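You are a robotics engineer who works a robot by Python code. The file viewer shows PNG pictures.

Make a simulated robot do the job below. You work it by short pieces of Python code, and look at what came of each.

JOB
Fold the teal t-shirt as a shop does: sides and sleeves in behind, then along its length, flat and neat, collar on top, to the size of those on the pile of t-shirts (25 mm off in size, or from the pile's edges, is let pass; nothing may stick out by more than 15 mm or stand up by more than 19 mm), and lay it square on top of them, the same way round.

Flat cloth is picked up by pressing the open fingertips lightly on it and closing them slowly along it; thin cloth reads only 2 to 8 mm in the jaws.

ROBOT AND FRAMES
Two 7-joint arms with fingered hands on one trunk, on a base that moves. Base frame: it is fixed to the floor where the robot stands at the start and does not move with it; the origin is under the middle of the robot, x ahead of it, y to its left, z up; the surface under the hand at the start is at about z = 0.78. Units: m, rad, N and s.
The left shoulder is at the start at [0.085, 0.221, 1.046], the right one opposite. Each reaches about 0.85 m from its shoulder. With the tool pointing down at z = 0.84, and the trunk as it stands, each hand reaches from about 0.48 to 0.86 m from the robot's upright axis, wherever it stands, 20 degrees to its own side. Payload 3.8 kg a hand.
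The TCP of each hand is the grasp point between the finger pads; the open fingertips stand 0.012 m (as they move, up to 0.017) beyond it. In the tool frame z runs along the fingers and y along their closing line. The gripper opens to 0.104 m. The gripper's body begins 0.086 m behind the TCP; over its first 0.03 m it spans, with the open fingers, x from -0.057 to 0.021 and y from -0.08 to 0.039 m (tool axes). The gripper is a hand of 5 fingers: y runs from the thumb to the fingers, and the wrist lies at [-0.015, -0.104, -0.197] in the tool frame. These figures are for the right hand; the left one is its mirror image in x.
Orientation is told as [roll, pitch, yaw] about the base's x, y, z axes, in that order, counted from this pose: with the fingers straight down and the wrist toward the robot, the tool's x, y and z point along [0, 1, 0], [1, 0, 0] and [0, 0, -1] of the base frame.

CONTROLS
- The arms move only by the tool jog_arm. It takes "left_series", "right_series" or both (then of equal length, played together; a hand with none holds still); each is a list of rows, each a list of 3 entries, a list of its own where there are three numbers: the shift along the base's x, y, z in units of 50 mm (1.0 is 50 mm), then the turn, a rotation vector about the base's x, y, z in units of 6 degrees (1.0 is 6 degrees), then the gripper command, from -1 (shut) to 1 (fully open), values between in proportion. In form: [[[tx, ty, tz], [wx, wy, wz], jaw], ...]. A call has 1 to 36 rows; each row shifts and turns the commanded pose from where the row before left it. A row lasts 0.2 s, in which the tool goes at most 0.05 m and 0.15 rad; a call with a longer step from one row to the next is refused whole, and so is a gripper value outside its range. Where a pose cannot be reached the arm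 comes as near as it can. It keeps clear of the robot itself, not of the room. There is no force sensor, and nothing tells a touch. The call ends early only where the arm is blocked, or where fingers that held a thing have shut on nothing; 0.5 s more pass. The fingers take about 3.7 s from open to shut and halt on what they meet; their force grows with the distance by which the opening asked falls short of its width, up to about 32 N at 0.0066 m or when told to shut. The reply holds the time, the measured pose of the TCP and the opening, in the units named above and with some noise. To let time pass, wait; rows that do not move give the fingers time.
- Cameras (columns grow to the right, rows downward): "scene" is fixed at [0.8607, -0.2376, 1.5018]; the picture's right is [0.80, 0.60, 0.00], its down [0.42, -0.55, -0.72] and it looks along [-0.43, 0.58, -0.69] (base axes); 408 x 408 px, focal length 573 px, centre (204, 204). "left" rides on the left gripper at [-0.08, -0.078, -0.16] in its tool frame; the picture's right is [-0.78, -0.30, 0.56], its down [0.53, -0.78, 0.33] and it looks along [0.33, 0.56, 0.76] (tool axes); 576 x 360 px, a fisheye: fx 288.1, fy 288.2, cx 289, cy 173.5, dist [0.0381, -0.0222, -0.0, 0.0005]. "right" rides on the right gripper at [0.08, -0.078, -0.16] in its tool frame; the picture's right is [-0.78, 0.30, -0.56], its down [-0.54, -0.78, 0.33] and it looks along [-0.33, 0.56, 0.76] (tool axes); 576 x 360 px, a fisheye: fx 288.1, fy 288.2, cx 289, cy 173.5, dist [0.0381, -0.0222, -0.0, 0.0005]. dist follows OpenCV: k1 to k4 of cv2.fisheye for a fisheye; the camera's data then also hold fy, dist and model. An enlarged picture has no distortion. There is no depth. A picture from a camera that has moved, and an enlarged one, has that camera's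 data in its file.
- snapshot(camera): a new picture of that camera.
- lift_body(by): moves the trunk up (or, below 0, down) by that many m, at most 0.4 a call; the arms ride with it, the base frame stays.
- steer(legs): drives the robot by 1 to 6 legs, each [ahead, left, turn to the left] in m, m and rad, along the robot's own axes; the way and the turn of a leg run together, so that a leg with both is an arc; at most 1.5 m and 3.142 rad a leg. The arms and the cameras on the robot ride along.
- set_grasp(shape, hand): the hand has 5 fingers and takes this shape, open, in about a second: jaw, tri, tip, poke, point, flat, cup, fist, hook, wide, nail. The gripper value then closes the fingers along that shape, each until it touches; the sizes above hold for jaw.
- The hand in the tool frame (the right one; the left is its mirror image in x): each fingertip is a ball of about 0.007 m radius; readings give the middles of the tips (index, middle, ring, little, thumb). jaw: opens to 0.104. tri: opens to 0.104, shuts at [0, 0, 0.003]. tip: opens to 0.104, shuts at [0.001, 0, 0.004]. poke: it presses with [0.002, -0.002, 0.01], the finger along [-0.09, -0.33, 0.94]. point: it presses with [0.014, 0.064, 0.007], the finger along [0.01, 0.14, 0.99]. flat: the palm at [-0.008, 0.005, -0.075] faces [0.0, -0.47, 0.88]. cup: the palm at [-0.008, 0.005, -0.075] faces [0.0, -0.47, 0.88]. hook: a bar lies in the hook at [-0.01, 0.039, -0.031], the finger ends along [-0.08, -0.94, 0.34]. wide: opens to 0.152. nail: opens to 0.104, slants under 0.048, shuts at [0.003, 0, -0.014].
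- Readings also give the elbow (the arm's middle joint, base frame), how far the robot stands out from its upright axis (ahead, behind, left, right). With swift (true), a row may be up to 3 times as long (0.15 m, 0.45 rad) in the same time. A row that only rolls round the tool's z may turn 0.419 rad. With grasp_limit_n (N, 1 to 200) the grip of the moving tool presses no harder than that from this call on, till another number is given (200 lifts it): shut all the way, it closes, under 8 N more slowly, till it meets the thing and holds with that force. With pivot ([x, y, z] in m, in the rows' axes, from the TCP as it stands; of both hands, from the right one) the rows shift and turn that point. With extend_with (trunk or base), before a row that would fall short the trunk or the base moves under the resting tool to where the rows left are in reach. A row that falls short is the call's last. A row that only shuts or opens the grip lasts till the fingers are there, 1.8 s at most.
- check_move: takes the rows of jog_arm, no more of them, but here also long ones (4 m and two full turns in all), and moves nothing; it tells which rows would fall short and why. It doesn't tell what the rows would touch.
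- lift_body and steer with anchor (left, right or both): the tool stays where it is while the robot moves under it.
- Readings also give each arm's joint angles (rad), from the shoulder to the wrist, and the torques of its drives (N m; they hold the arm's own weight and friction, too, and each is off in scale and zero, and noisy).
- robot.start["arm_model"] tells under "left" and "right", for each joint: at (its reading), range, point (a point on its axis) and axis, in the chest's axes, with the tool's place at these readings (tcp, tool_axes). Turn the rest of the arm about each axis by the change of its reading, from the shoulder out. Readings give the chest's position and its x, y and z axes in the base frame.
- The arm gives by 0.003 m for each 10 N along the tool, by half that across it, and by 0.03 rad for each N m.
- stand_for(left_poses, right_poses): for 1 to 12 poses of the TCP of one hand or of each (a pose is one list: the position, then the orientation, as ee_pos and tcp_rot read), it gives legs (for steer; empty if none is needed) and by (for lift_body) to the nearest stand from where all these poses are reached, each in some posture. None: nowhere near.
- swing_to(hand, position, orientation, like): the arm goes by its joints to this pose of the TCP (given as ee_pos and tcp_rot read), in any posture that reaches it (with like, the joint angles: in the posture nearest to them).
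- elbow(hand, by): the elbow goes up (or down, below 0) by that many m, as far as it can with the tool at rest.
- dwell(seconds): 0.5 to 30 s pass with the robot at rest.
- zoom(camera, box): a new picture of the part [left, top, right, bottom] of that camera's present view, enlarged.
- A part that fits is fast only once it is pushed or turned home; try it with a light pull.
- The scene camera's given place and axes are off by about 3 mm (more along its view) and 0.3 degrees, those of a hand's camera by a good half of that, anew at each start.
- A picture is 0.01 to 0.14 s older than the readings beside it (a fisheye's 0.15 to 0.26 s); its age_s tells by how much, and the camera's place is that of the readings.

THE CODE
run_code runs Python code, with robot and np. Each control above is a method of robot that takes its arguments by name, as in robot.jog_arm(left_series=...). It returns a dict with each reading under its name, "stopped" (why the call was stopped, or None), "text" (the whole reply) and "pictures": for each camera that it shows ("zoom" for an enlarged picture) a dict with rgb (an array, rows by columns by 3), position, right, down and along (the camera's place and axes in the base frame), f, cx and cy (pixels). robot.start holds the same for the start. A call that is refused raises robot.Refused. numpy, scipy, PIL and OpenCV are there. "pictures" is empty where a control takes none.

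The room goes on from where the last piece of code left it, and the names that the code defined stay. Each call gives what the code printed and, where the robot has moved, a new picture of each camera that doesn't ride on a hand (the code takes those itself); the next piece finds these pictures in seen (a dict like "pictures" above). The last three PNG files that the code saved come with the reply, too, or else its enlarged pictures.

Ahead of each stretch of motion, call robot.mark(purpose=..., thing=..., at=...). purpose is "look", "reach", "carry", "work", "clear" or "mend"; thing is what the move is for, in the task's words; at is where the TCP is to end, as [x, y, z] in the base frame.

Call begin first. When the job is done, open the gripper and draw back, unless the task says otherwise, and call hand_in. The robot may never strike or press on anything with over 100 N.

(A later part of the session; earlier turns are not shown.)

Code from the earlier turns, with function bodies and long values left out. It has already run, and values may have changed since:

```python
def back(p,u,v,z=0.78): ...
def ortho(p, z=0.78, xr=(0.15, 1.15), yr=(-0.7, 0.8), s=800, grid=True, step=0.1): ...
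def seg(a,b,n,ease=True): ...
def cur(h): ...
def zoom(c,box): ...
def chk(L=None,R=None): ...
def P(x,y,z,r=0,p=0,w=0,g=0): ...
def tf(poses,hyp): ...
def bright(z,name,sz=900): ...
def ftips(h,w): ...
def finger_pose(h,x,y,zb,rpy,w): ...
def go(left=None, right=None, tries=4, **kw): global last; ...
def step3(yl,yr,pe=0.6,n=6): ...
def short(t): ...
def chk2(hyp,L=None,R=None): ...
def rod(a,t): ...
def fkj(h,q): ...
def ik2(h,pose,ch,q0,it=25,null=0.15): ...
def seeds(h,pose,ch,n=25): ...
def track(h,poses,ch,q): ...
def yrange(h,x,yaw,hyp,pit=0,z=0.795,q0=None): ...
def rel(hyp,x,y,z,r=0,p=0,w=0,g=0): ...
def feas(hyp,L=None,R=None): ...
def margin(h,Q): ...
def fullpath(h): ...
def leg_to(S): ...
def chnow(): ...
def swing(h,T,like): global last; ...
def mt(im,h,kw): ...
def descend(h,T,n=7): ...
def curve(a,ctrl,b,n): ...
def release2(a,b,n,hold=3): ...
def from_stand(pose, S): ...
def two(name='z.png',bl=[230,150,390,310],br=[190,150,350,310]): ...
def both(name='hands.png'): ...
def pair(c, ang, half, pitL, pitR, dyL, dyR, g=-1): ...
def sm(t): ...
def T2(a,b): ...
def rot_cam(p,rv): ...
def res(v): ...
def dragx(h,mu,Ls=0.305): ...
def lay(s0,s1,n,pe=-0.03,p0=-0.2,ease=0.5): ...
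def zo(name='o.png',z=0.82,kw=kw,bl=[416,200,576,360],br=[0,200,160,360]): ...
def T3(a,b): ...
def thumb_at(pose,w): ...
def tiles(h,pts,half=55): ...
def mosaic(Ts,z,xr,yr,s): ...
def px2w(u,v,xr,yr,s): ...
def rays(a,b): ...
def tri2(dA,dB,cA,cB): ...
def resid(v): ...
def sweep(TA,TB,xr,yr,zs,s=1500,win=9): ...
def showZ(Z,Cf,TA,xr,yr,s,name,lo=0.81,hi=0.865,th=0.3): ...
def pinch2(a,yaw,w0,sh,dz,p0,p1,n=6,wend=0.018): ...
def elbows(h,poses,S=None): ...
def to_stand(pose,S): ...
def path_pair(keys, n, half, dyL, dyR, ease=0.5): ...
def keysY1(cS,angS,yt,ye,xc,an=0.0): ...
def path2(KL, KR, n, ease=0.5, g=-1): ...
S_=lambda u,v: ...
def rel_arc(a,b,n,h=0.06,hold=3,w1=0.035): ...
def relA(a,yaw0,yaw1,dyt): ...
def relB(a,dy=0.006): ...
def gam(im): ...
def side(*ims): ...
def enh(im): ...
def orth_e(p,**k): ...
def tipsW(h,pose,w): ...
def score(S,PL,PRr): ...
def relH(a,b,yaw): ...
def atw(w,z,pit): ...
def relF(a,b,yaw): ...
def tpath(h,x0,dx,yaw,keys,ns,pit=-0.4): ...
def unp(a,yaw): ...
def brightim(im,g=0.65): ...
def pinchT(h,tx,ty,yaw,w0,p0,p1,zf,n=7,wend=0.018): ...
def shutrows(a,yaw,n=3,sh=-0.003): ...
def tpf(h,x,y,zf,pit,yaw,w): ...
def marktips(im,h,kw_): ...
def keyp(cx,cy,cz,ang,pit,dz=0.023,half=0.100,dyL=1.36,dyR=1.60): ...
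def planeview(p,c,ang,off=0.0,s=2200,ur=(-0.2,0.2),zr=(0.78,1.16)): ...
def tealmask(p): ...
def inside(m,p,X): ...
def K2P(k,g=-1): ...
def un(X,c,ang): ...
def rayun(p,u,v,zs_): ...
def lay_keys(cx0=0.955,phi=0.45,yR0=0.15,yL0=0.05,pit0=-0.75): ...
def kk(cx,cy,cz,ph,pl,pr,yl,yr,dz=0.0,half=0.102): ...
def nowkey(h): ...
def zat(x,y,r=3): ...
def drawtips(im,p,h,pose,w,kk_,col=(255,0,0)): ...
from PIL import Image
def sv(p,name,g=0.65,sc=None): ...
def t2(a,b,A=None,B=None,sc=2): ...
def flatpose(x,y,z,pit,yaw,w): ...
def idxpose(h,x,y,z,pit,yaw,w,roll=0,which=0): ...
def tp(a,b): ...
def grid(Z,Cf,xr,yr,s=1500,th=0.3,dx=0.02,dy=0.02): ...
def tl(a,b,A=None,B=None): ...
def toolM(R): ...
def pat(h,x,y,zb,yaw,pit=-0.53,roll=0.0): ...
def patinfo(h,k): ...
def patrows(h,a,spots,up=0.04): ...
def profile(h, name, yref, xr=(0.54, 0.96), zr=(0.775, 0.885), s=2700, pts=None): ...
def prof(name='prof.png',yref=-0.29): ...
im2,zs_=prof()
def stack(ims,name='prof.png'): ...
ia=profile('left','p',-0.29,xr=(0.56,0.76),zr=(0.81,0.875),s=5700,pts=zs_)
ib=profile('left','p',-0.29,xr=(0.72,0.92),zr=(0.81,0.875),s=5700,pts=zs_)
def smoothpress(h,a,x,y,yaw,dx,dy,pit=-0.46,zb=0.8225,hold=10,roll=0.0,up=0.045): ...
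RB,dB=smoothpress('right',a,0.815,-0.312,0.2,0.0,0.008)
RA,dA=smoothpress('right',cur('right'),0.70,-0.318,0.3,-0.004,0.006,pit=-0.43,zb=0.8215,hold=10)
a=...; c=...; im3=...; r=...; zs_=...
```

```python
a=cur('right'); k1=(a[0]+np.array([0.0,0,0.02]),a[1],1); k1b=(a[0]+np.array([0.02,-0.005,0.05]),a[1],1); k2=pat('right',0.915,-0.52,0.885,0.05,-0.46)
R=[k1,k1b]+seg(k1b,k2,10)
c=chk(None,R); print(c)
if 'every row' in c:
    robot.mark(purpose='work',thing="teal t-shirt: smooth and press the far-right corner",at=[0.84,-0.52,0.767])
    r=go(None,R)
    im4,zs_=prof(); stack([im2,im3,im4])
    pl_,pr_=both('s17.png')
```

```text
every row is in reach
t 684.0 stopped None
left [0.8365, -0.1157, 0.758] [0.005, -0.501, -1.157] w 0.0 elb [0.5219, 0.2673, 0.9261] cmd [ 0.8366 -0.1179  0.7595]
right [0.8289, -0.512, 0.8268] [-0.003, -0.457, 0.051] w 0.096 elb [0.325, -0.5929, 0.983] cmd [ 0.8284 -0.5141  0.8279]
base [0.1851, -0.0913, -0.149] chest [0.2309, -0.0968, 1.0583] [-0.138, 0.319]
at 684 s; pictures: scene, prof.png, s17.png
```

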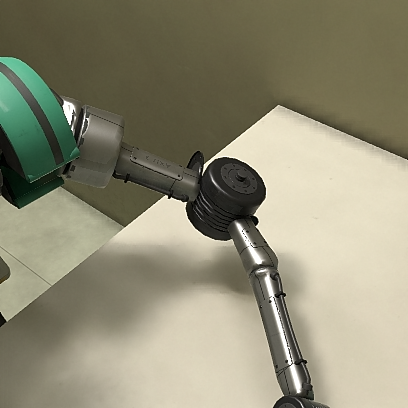

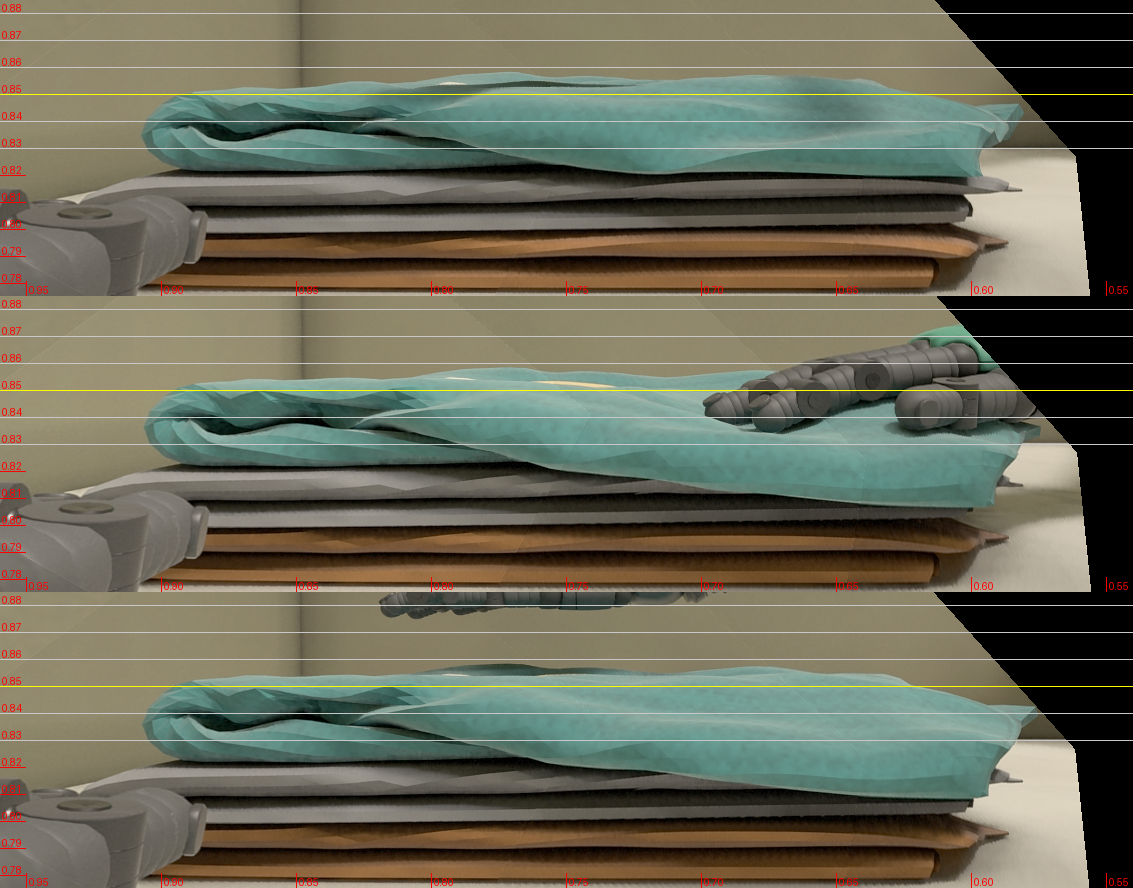

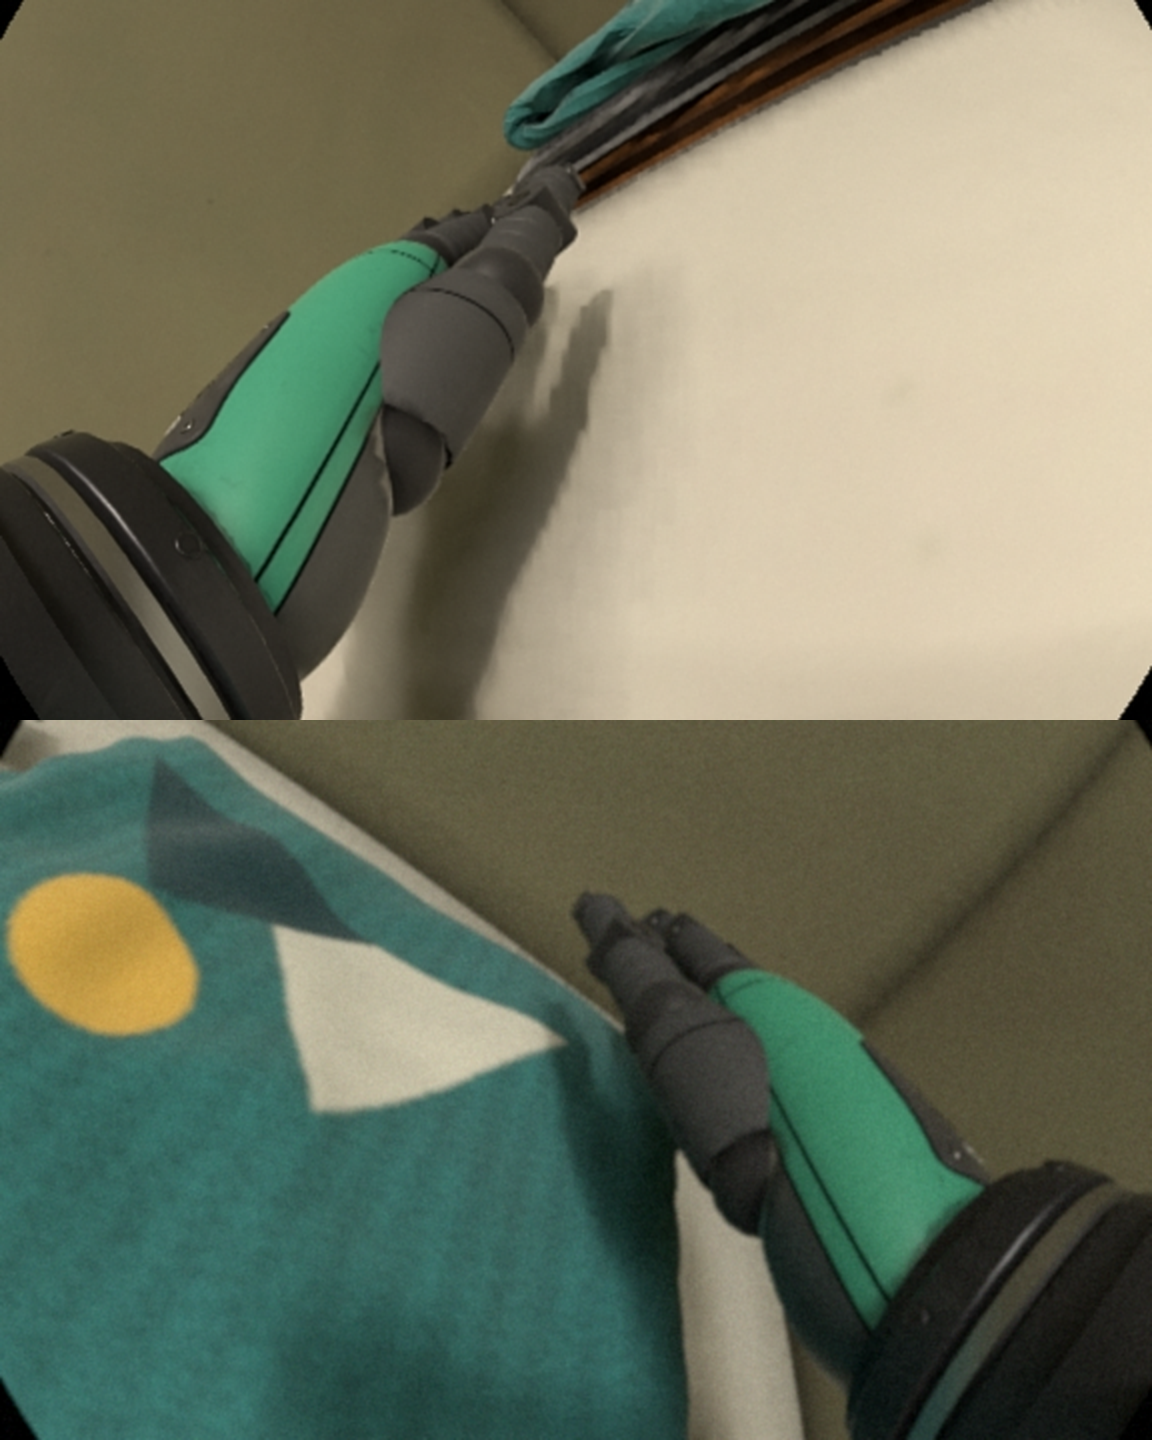

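```python
a=cur('right')
RC,dC=smoothpress('right',a,0.925,-0.522,0.03,0.010,0.0,pit=-0.475,zb=0.8215,hold=10,roll=0.05)
print(patinfo('right',dC))
c=chk(None,RC); print(c)
if 'every row' in c:
    r=go(None,RC); print(r['right_joint torques'])
    im5,zs_=prof()
    RD,dD=smoothpress('right',cur('right'),0.79,-0.522,0.0,0.0,0.0,pit=-0.46,zb=0.8215,hold=10,roll=0.05)
    c=chk(None,RD); print(c,elbows('right',[dD]))
    if 'every row' in c:
        robot.mark(purpose='work',thing="teal t-shirt: press the right fold",at=list(np.round(dD[0],3)))
        r=go(None,RD); print(r['right_joint torques'])
        im6,zs_=prof(); stack([im4,im5,im6])
```

```text
{'idx': [0.914, -0.501, 0.832], 'mid': [0.925, -0.522, 0.828], 'ring': [0.917, -0.545, 0.827], 'lit': [0.893, -0.569, 0.827], 'thumb': [0.866, -0.474, 0.834], 'palm': [0.81, -0.526, 0.832], 'cam': [0.693, -0.446, 0.874], 'wrist': [0.658, -0.544, 0.89]}
every row is in reach
t 688.3 stopped None
left [0.8358, -0.1155, 0.7586] [0.007, -0.503, -1.157] w 0.0 elb [0.5209, 0.2671, 0.9261] cmd [ 0.8366 -0.1179  0.7595]
right [0.8398, -0.5118, 0.7677] [0.05, -0.484, 0.028] w 0.0 elb [0.3381, -0.5819, 0.9609] cmd [ 0.8392 -0.5134  0.7636]
base [0.1851, -0.0913, -0.149] chest [0.2299, -0.0963, 1.0587] [-0.138, 0.319]
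[10.44, 3.69, 5.42, 1.87, -0.15, -0.24, -0.13]
every row is in reach [([0.23, -0.61, 1.02], np.float64(0.0))]
t 693.5 stopped None
left [0.836, -0.1154, 0.7584] [0.005, -0.503, -1.157] w 0.0 elb [0.5209, 0.2671, 0.9261] cmd [ 0.8366 -0.1179  0.7595]
right [0.7049, -0.5097, 0.768] [0.044, -0.469, 0.007] w 0.096 elb [0.2288, -0.6129, 1.0211] cmd [ 0.7036 -0.5109  0.7648]
base [0.1852, -0.0913, -0.149] chest [0.2302, -0.0963, 1.0587] [-0.138, 0.319]
[6.25, 7.61, 5.38, 1.52, -0.07, -0.13, -0.05]
at 694 s; pictures: scene, prof.png
```

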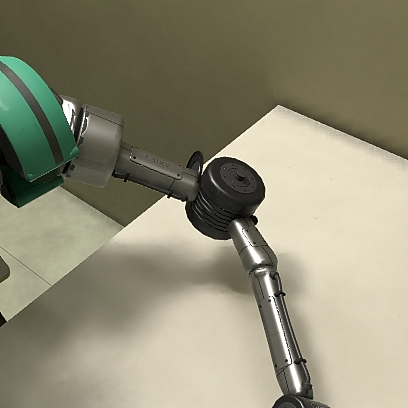

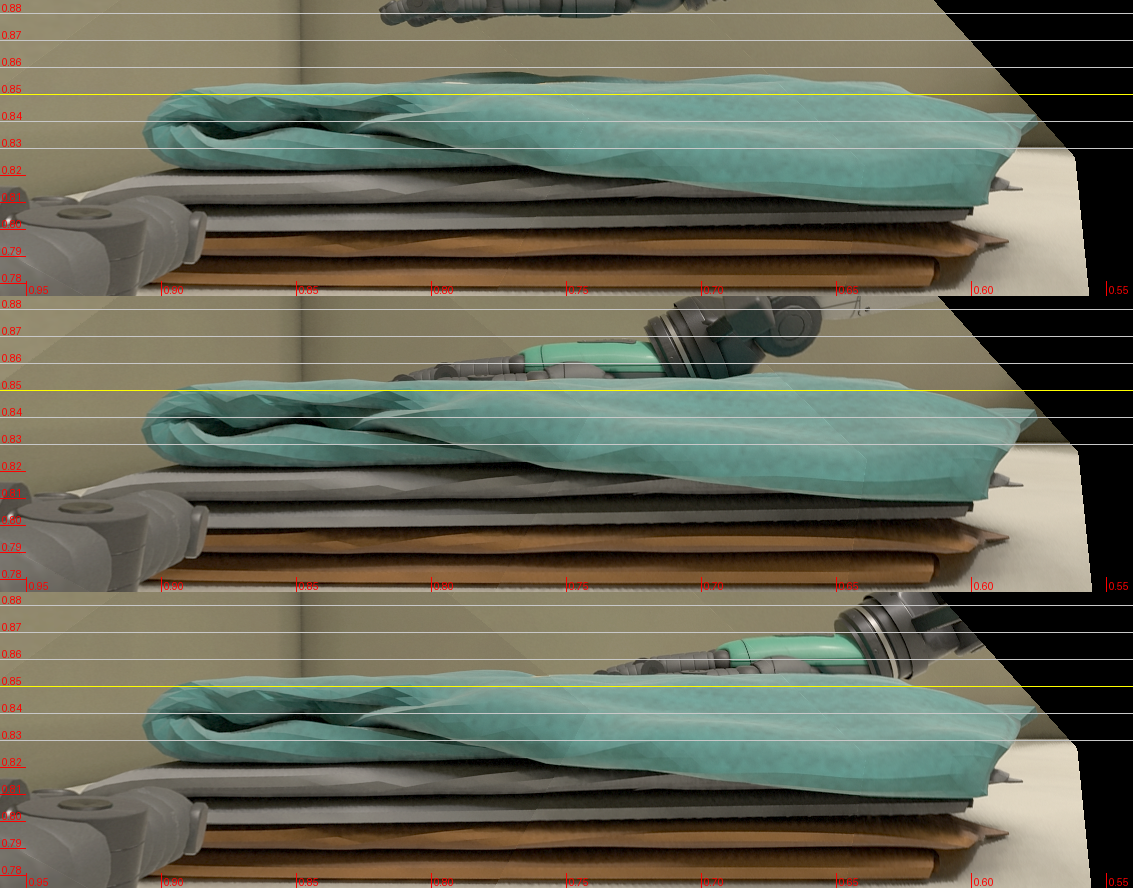

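```python
a=cur('right'); k1=(a[0]+np.array([0.0,0,0.05]),a[1],1)
kobs=P(0.655,-0.52,1.0,0,-0.05,0.1,1)
R=seg(a,k1,2,ease=False)+seg(k1,kobs,8)
c=chk(None,R); print(c,elbows('right',[kobs]))
if 'every row' in c:
    robot.mark(purpose='clear',thing="teal t-shirt: hand off",at=[0.655,-0.52,1.0])
    r=go(None,R)
    im7,zs_=prof(); 
    ia=profile('left','p',-0.29,xr=(0.56,0.76),zr=(0.795,0.875),s=5670,pts=zs_)
    ib=profile('left','p',-0.29,xr=(0.72,0.92),zr=(0.81,0.875),s=5670,pts=zs_)
    stack([im7,ia,ib])
    pl_,pr_=both('s18.png')
    im=ortho(pr_,z=0.836,xr=(0.52,1.0),yr=(-0.6,-0.2),s=2400,step=0.05); im=brightim(im,0.6); im.save('o2.png')
```

```text
every row is in reach [([0.22, -0.59, 1.17], np.float64(0.0))]
t 696.2 stopped None
left [0.8365, -0.1156, 0.7582] [0.005, -0.501, -1.157] w 0.0 elb [0.522, 0.2678, 0.926] cmd [ 0.8366 -0.1179  0.7595]
right [0.6551, -0.5188, 0.9993] [-0.004, -0.054, 0.099] w 0.0 elb [0.2558, -0.6139, 1.0418] cmd [ 0.655 -0.52   1.   ]
base [0.1852, -0.0913, -0.149] chest [0.231, -0.0968, 1.0575] [-0.138, 0.319]
at 696 s; pictures: scene, prof.png, s18.png, o2.png
```

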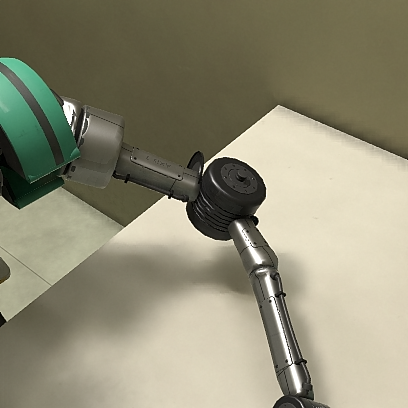

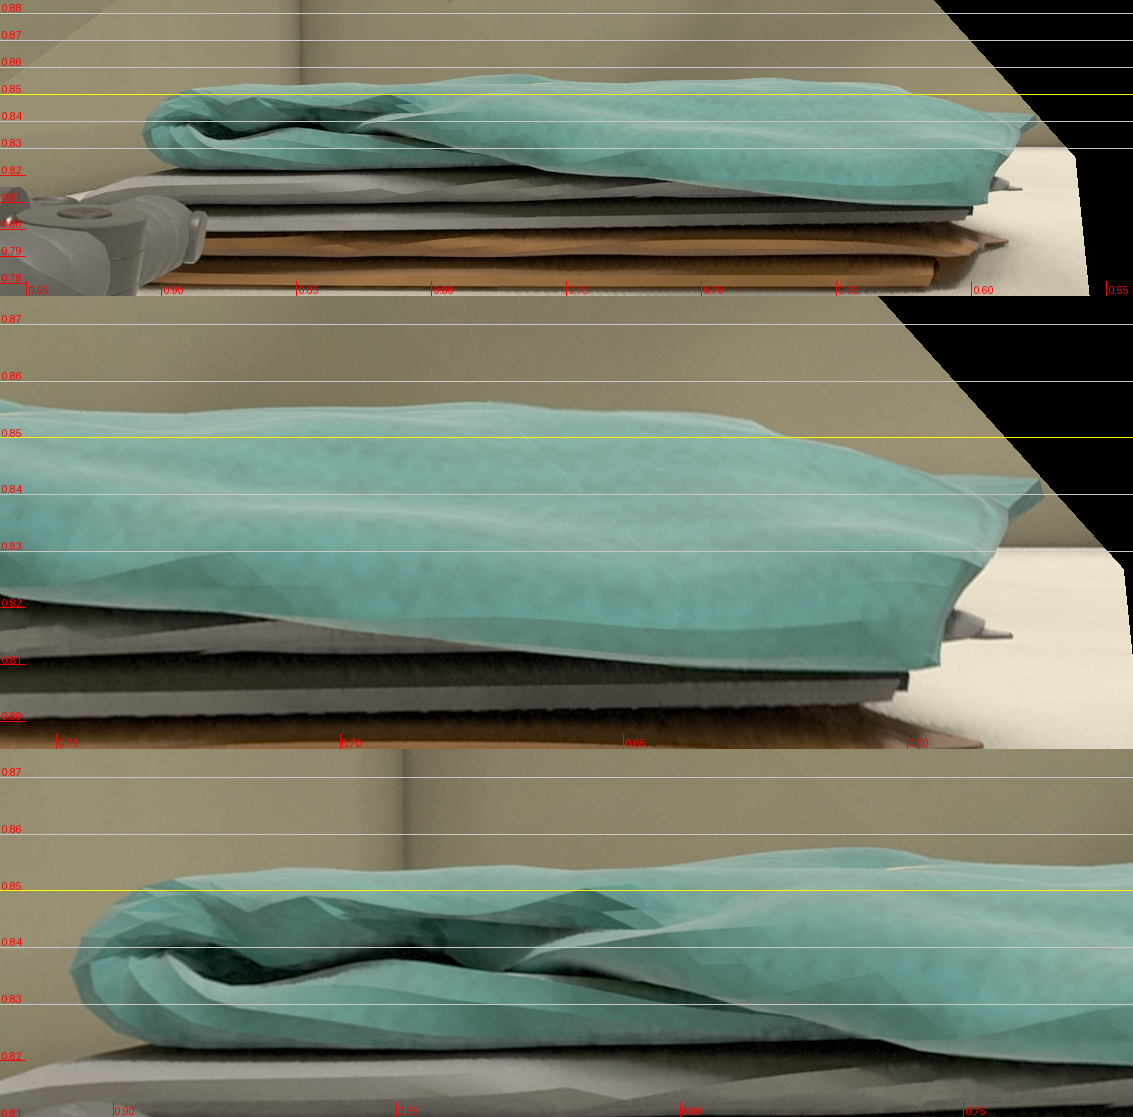

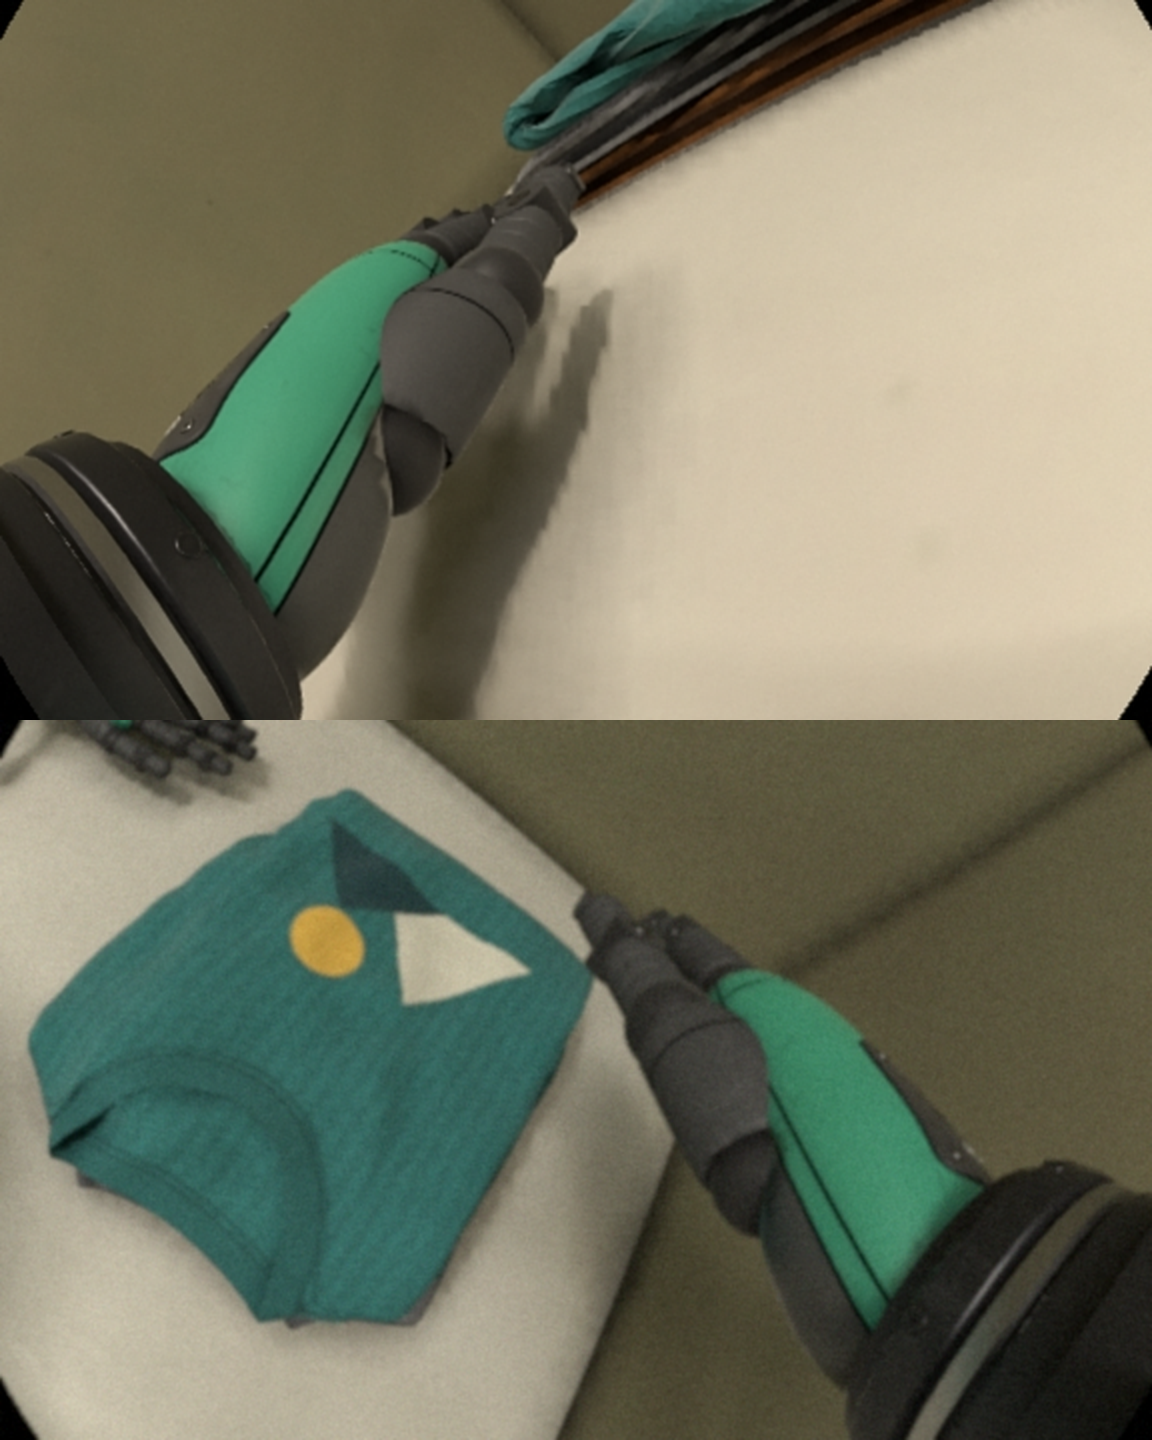

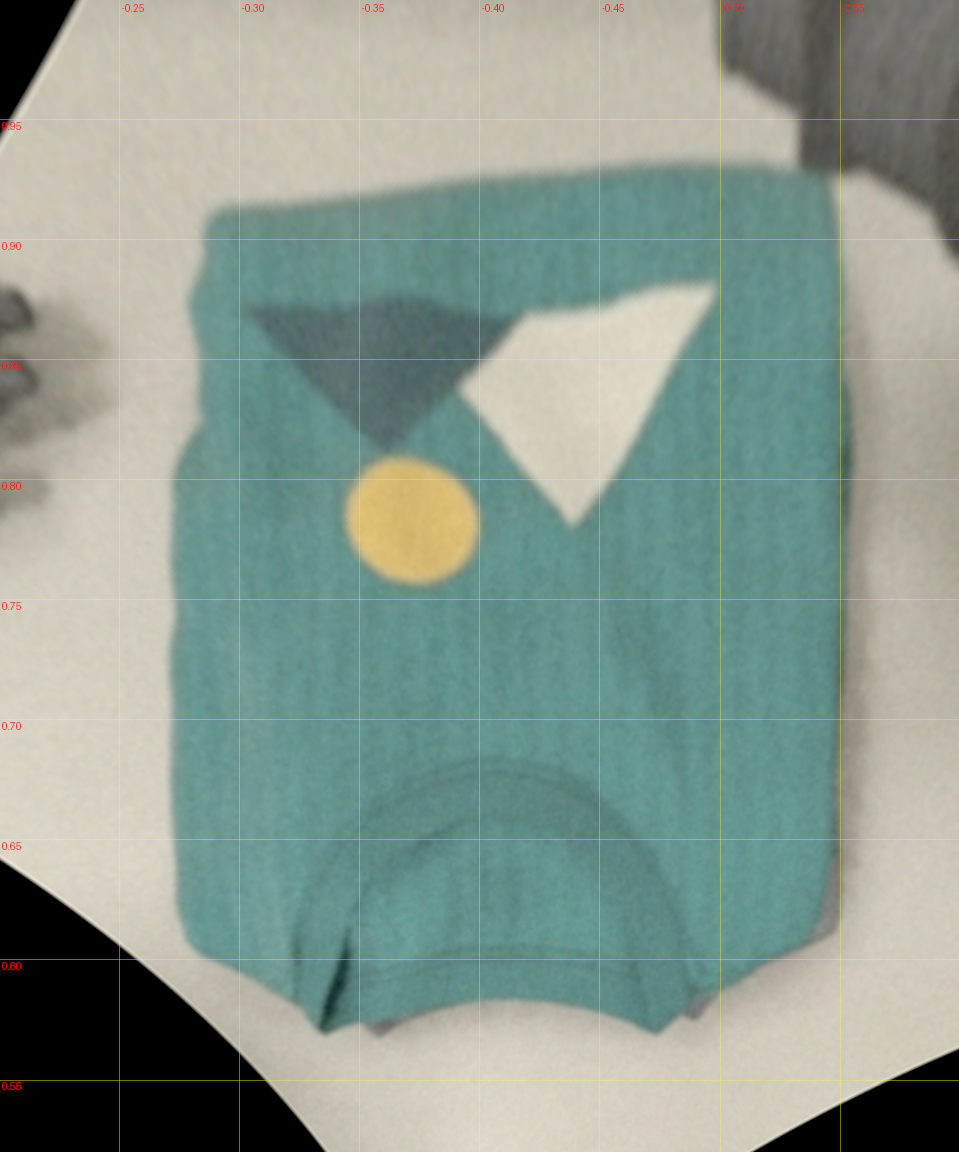

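```python
a=cur('left')
k=P(0.72,-0.185,0.985,0,-0.02,-0.25,1)
L=curve(a,[0.80,-0.125,0.93],k,11)
c=chk(L,None); print(c)
if 'every row' in c:
    robot.mark(purpose='clear',thing="teal t-shirt: hands clear, edges in view",at=[0.72,-0.185,0.985])
    r=go(L,None)
    pl_,pr_=both('s19.png'); print(pl_['position'])
    im=ortho(pl_,z=0.818,xr=(0.52,1.0),yr=(-0.6,-0.2),s=2400,step=0.05); im=brightim(im,0.7); im.save('o1.png')
```

```text
every row is in reach
t 698.9 stopped None
left [0.7199, -0.1835, 0.9837] [-0.004, -0.023, -0.248] w 0.0 elb [0.5838, 0.177, 1.101] cmd [ 0.72  -0.185  0.985]
right [0.655, -0.5181, 0.9985] [-0.004, -0.054, 0.099] w 0.0 elb [0.2558, -0.6139, 1.0418] cmd [ 0.655 -0.52   1.   ]
base [0.1851, -0.0913, -0.149] chest [0.231, -0.0969, 1.0572] [-0.138, 0.319]
[ 0.6212 -0.2406  1.1411]
at 699 s; pictures: scene, s19.png, o1.png
```

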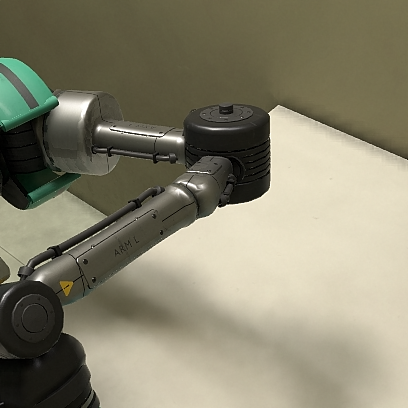

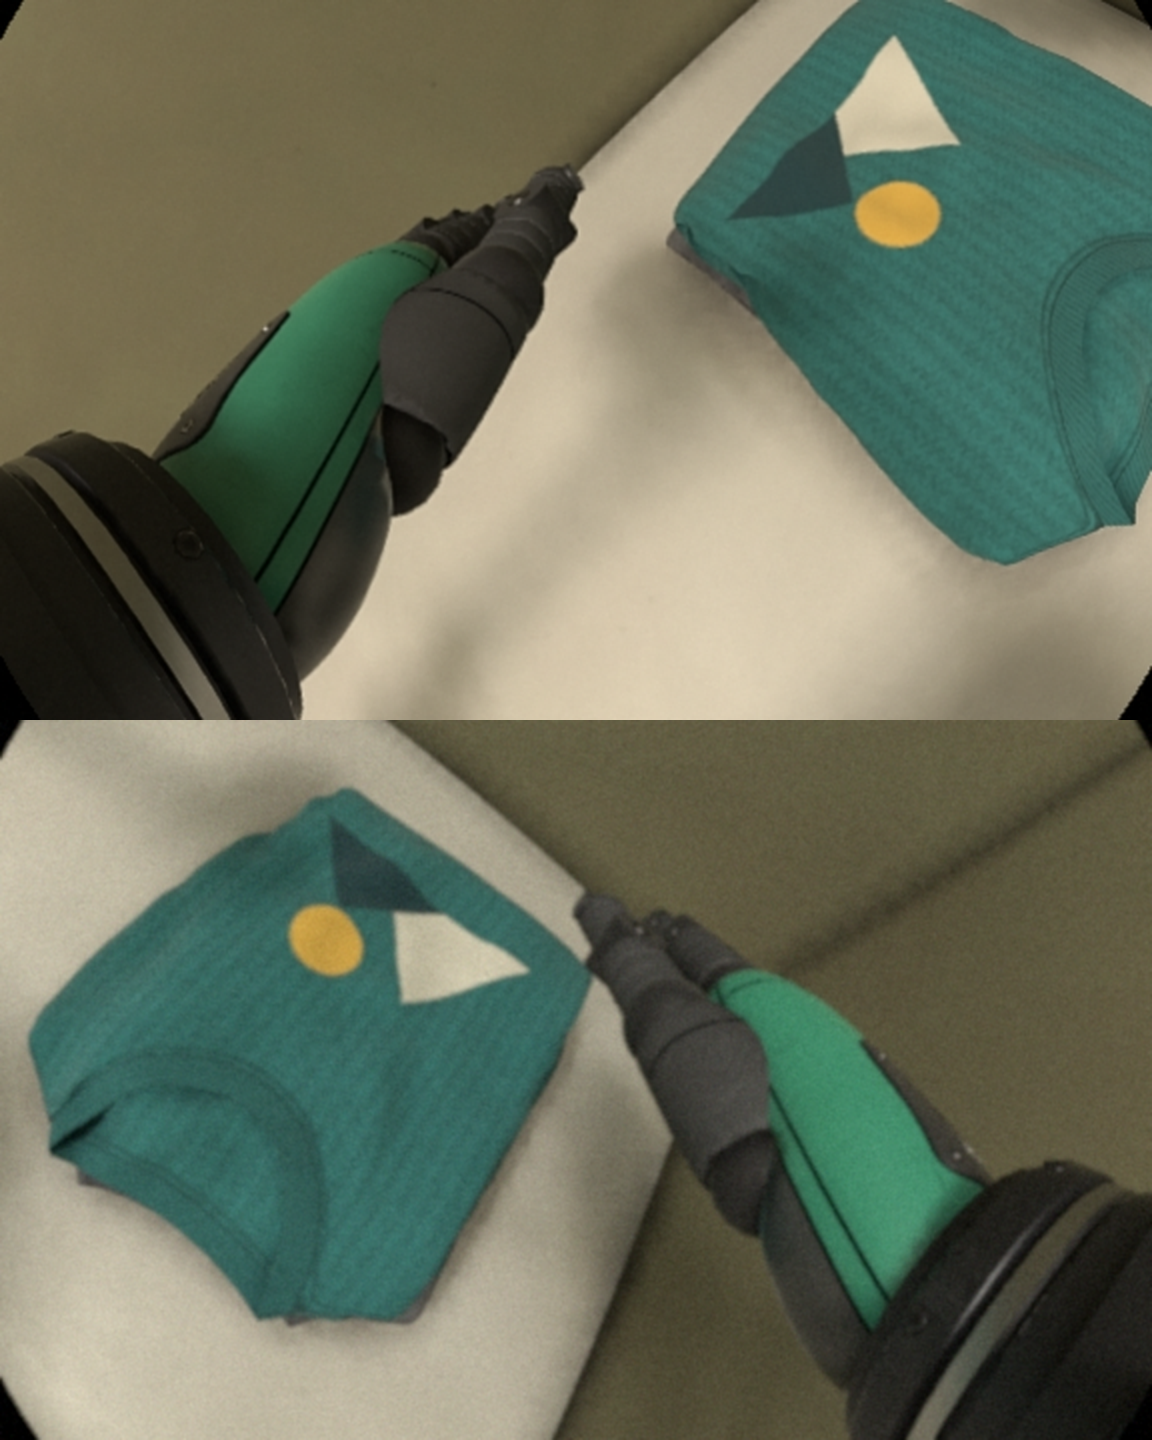

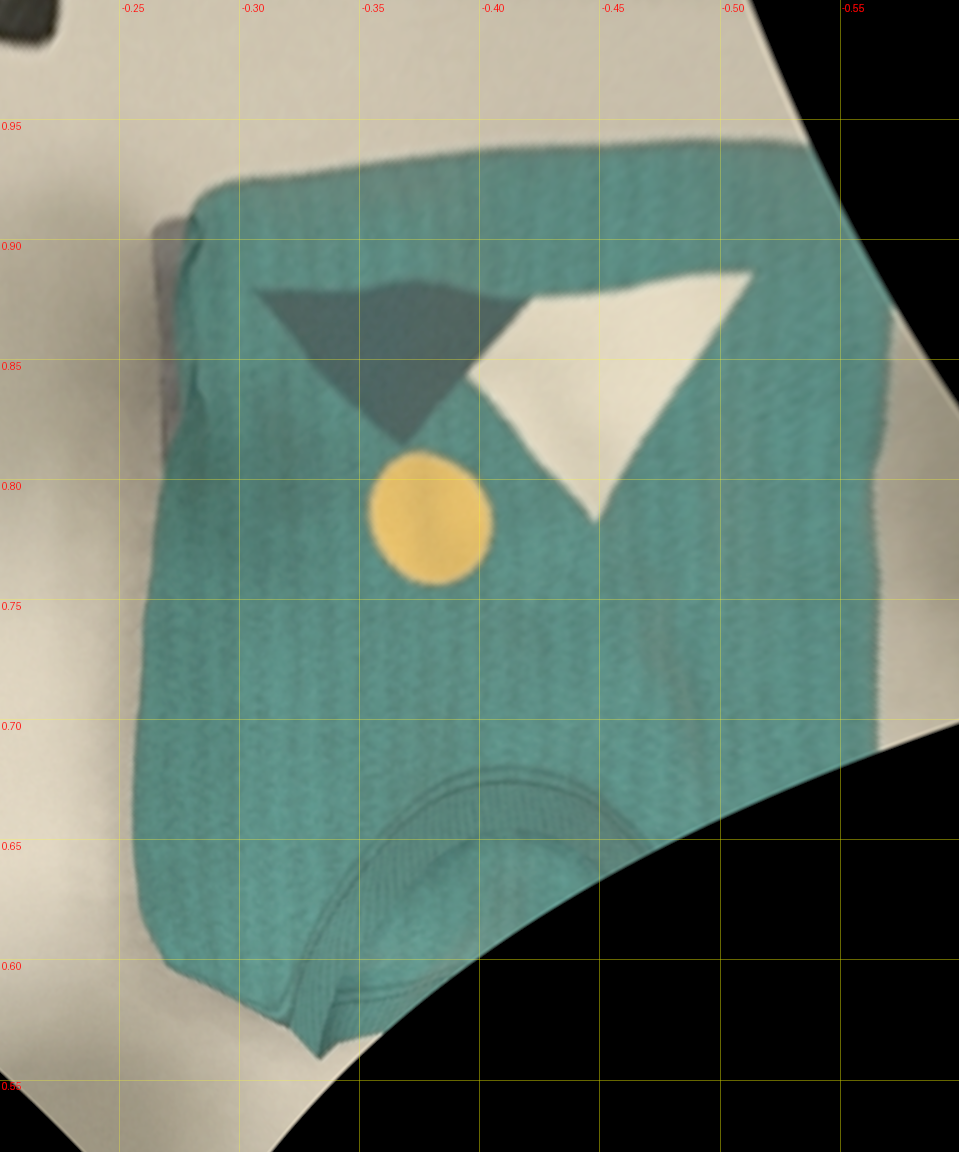

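```python
a=cur('left')
yw=-1.4; pt=-0.33
hi=pat('left',0.662,-0.290,0.868,yw,pt); d1=pat('left',0.662,-0.290,0.8245,yw,pt); d2=pat('left',0.662,-0.3015,0.8245,yw,pt); up=pat('left',0.662,-0.3015,0.875,yw,pt)
print(patinfo('left',d1))
L=curve(a,[0.66,-0.19,0.90],hi,15)+seg(hi,d1,4)+[d1]+seg(d1,d2,3)+[d2]+seg(d2,up,3)
c=chk(L,None); print(c,elbows('left',[hi,d1,d2]))
```

```text
{'idx': [0.639, -0.284, 0.835], 'mid': [0.662, -0.29, 0.832], 'ring': [0.682, -0.277, 0.833], 'lit': [0.7, -0.249, 0.837], 'thumb': [0.602, -0.244, 0.842], 'palm': [0.641, -0.179, 0.852], 'cam': [0.536, -0.089, 0.905], 'wrist': [0.623, -0.037, 0.932]}
every row is in reach [([0.54, 0.28, 1.01], np.float64(0.0)), ([0.54, 0.28, 0.99], np.float64(0.0)), ([0.55, 0.27, 0.99], np.float64(0.0))]
at 699 s; pictures: scene
```

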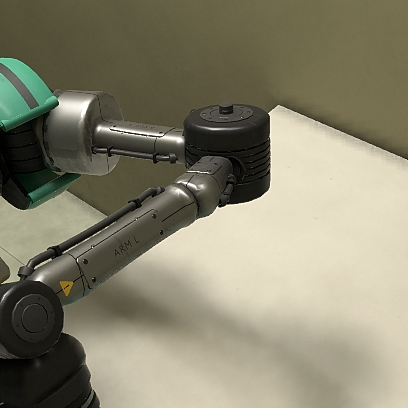

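```python
pr_before=pr_; pl_before=pl_
if 'every row' in c:
    robot.mark(purpose='work',thing="teal t-shirt: square its left edge with the pile",at=list(np.round(d2[0],3)))
    r=go(L,None)
    pl_,pr_=both('s20.png')
    i1=brightim(ortho(pr_before,z=0.83,xr=(0.54,0.96),yr=(-0.58,-0.23),s=1650,step=0.05),0.6)
    i2=brightim(ortho(pr_,z=0.83,xr=(0.54,0.96),yr=(-0.58,-0.23),s=1650,step=0.05),0.6)
    o=Image.new('RGB',(i1.width*2,i1.height)); o.paste(i1,(0,0)); o.paste(i2,(i1.width,0)); o.save('o2.png')
    zs_=[zoom('left',b) for b in ([150,0,400,120],[300,0,500,60],[340,0,576,8],[120,0,576,12])]
    profile('left','p',-0.27,pts=zs_).save('prof.png')
```

```text
t 704.7 stopped None
left [0.6357, -0.209, 0.8284] [-0.002, -0.328, -1.4] w 0.0 elb [0.5451, 0.273, 1.0029] cmd [ 0.636  -0.2108  0.8296]
right [0.6551, -0.5182, 0.9984] [-0.004, -0.054, 0.099] w 0.0 elb [0.256, -0.614, 1.0426] cmd [ 0.655 -0.52   1.   ]
base [0.1851, -0.0913, -0.149] chest [0.2308, -0.0971, 1.0581] [-0.138, 0.319]
at 705 s; pictures: scene, s20.png, o2.png, prof.png
```

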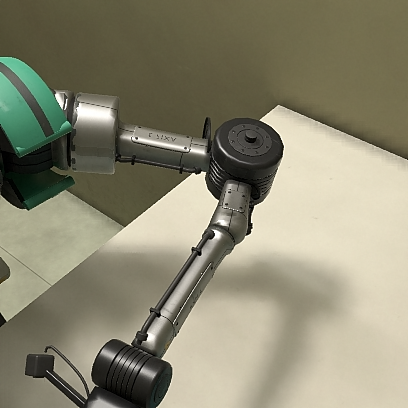

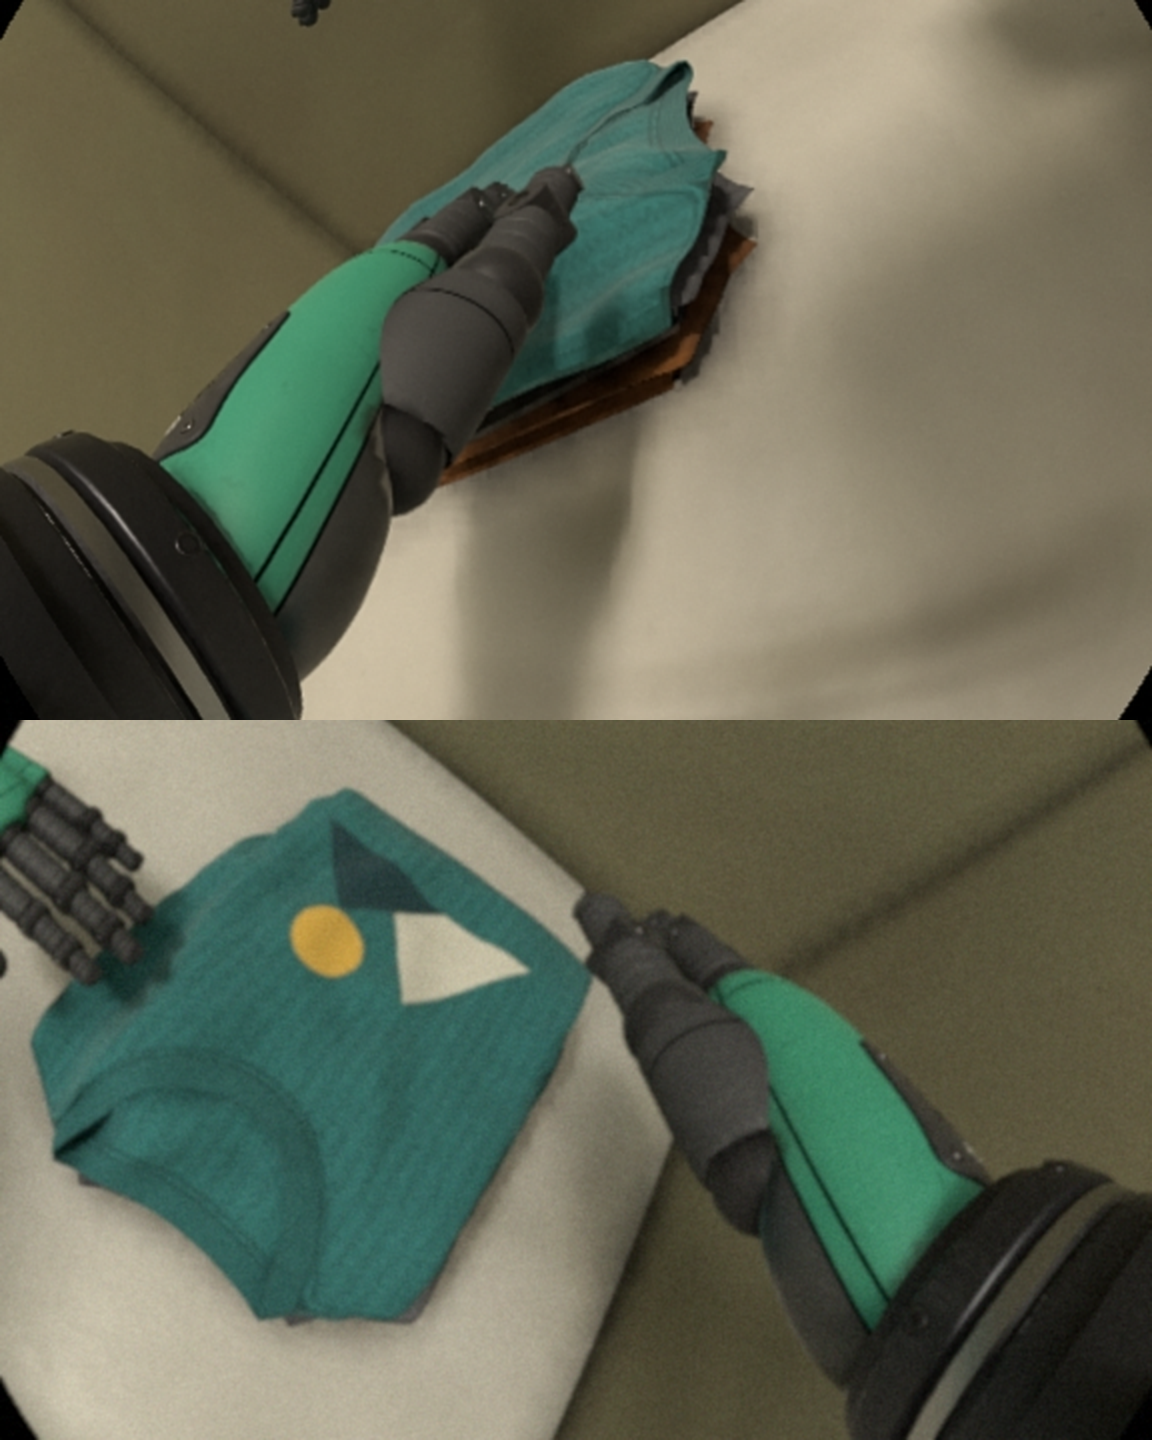

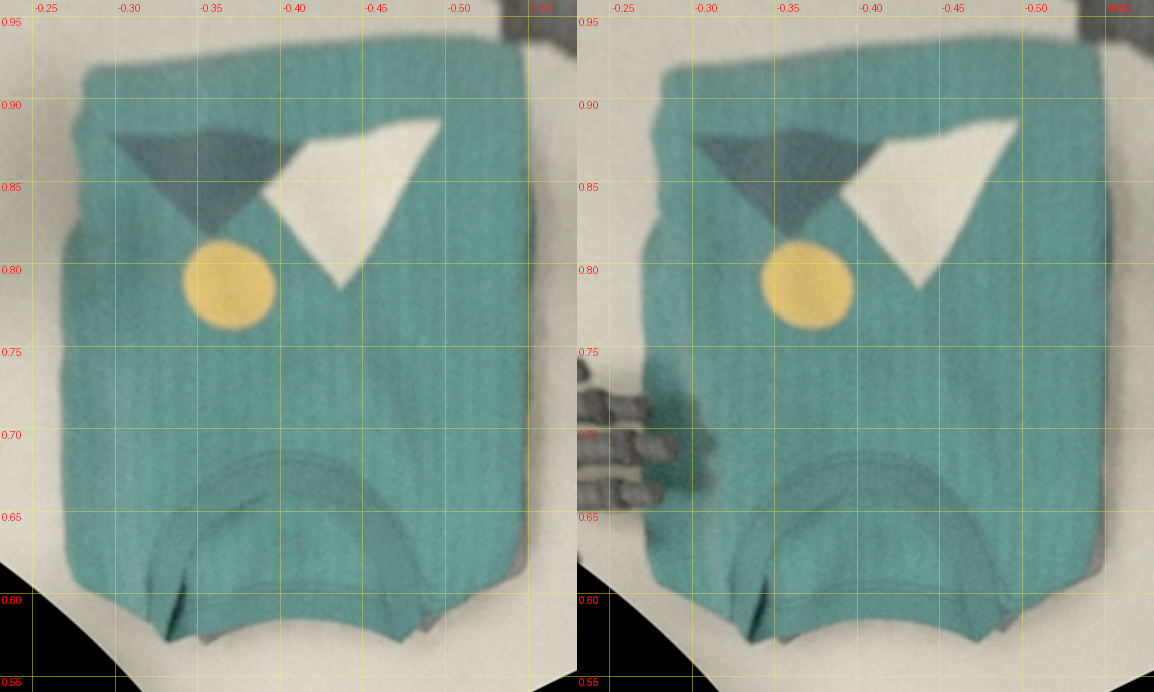

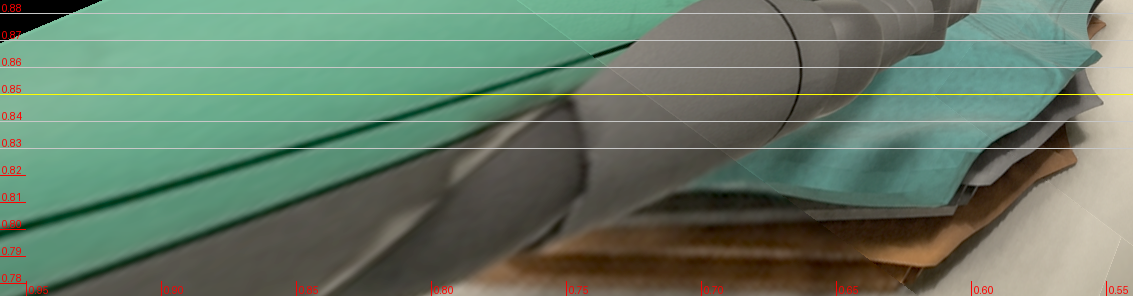

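```python
za=zoom('left',[230,60,390,240]); sv(za,'za.png',sc=2)
print(za['position'])
```

```text
[ 0.5354 -0.0992  0.9539]
at 705 s; pictures: za.png
```

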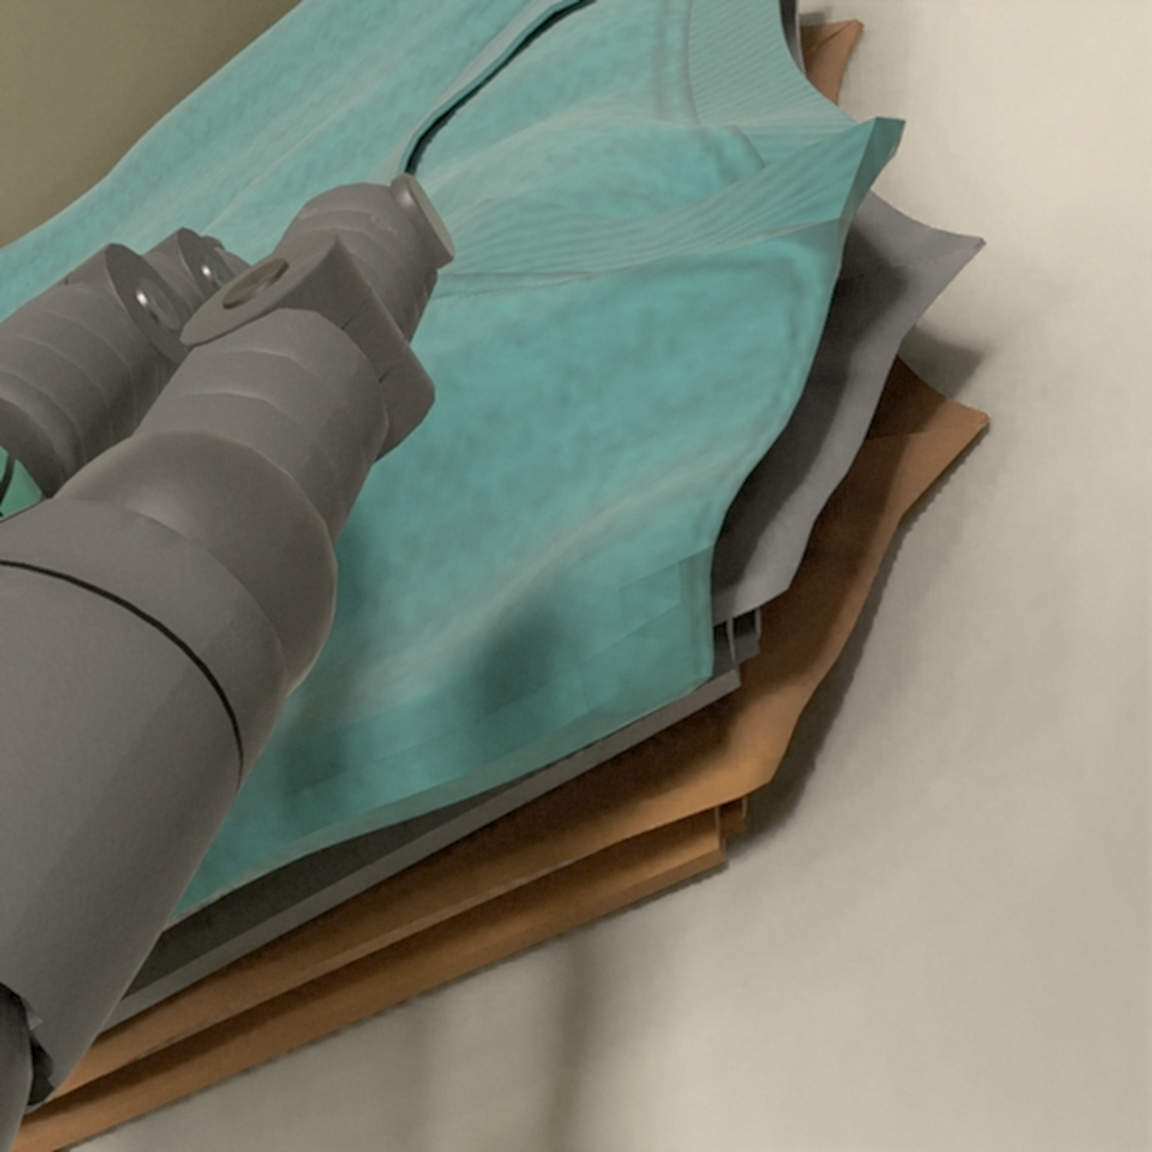

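```python
for nm,uv,z in [('teal corner',(712,680),0.8145),('teal',(560,757),0.8145),('teal',(400,822),0.817),('teal',(180,918),0.820),('grey corner',(790,588),0.816),('grey edge',(715,622),0.815),('grey low',(740,688),0.802),('grey low',(400,870),0.802),('orange',(770,780),0.795),('orange',(400,920),0.792),('orange low',(725,862),0.781),('teal tip',(903,122),0.84),('grey tip',(985,240),0.814)]:
    print(nm,np.round(back(za,uv[0]/2,uv[1]/2,z),4))
```

```text
teal corner [ 0.6067 -0.263   0.8145]
teal [ 0.6311 -0.2631  0.8145]
teal [ 0.6575 -0.2633  0.817 ]
teal [ 0.6988 -0.2633  0.82  ]
grey corner [ 0.5932 -0.2706  0.816 ]
grey edge [ 0.605  -0.2729  0.815 ]
grey low [ 0.609  -0.2735  0.802 ]
grey low [ 0.6702 -0.271   0.802 ]
orange [ 0.6097 -0.2615  0.795 ]
orange [ 0.6784 -0.2714  0.792 ]
orange low [ 0.6252 -0.2643  0.781 ]
teal tip [ 0.5566 -0.3162  0.84  ]
grey tip [ 0.5562 -0.3224  0.814 ]
at 705 s; pictures: none, as the robot has not moved
```

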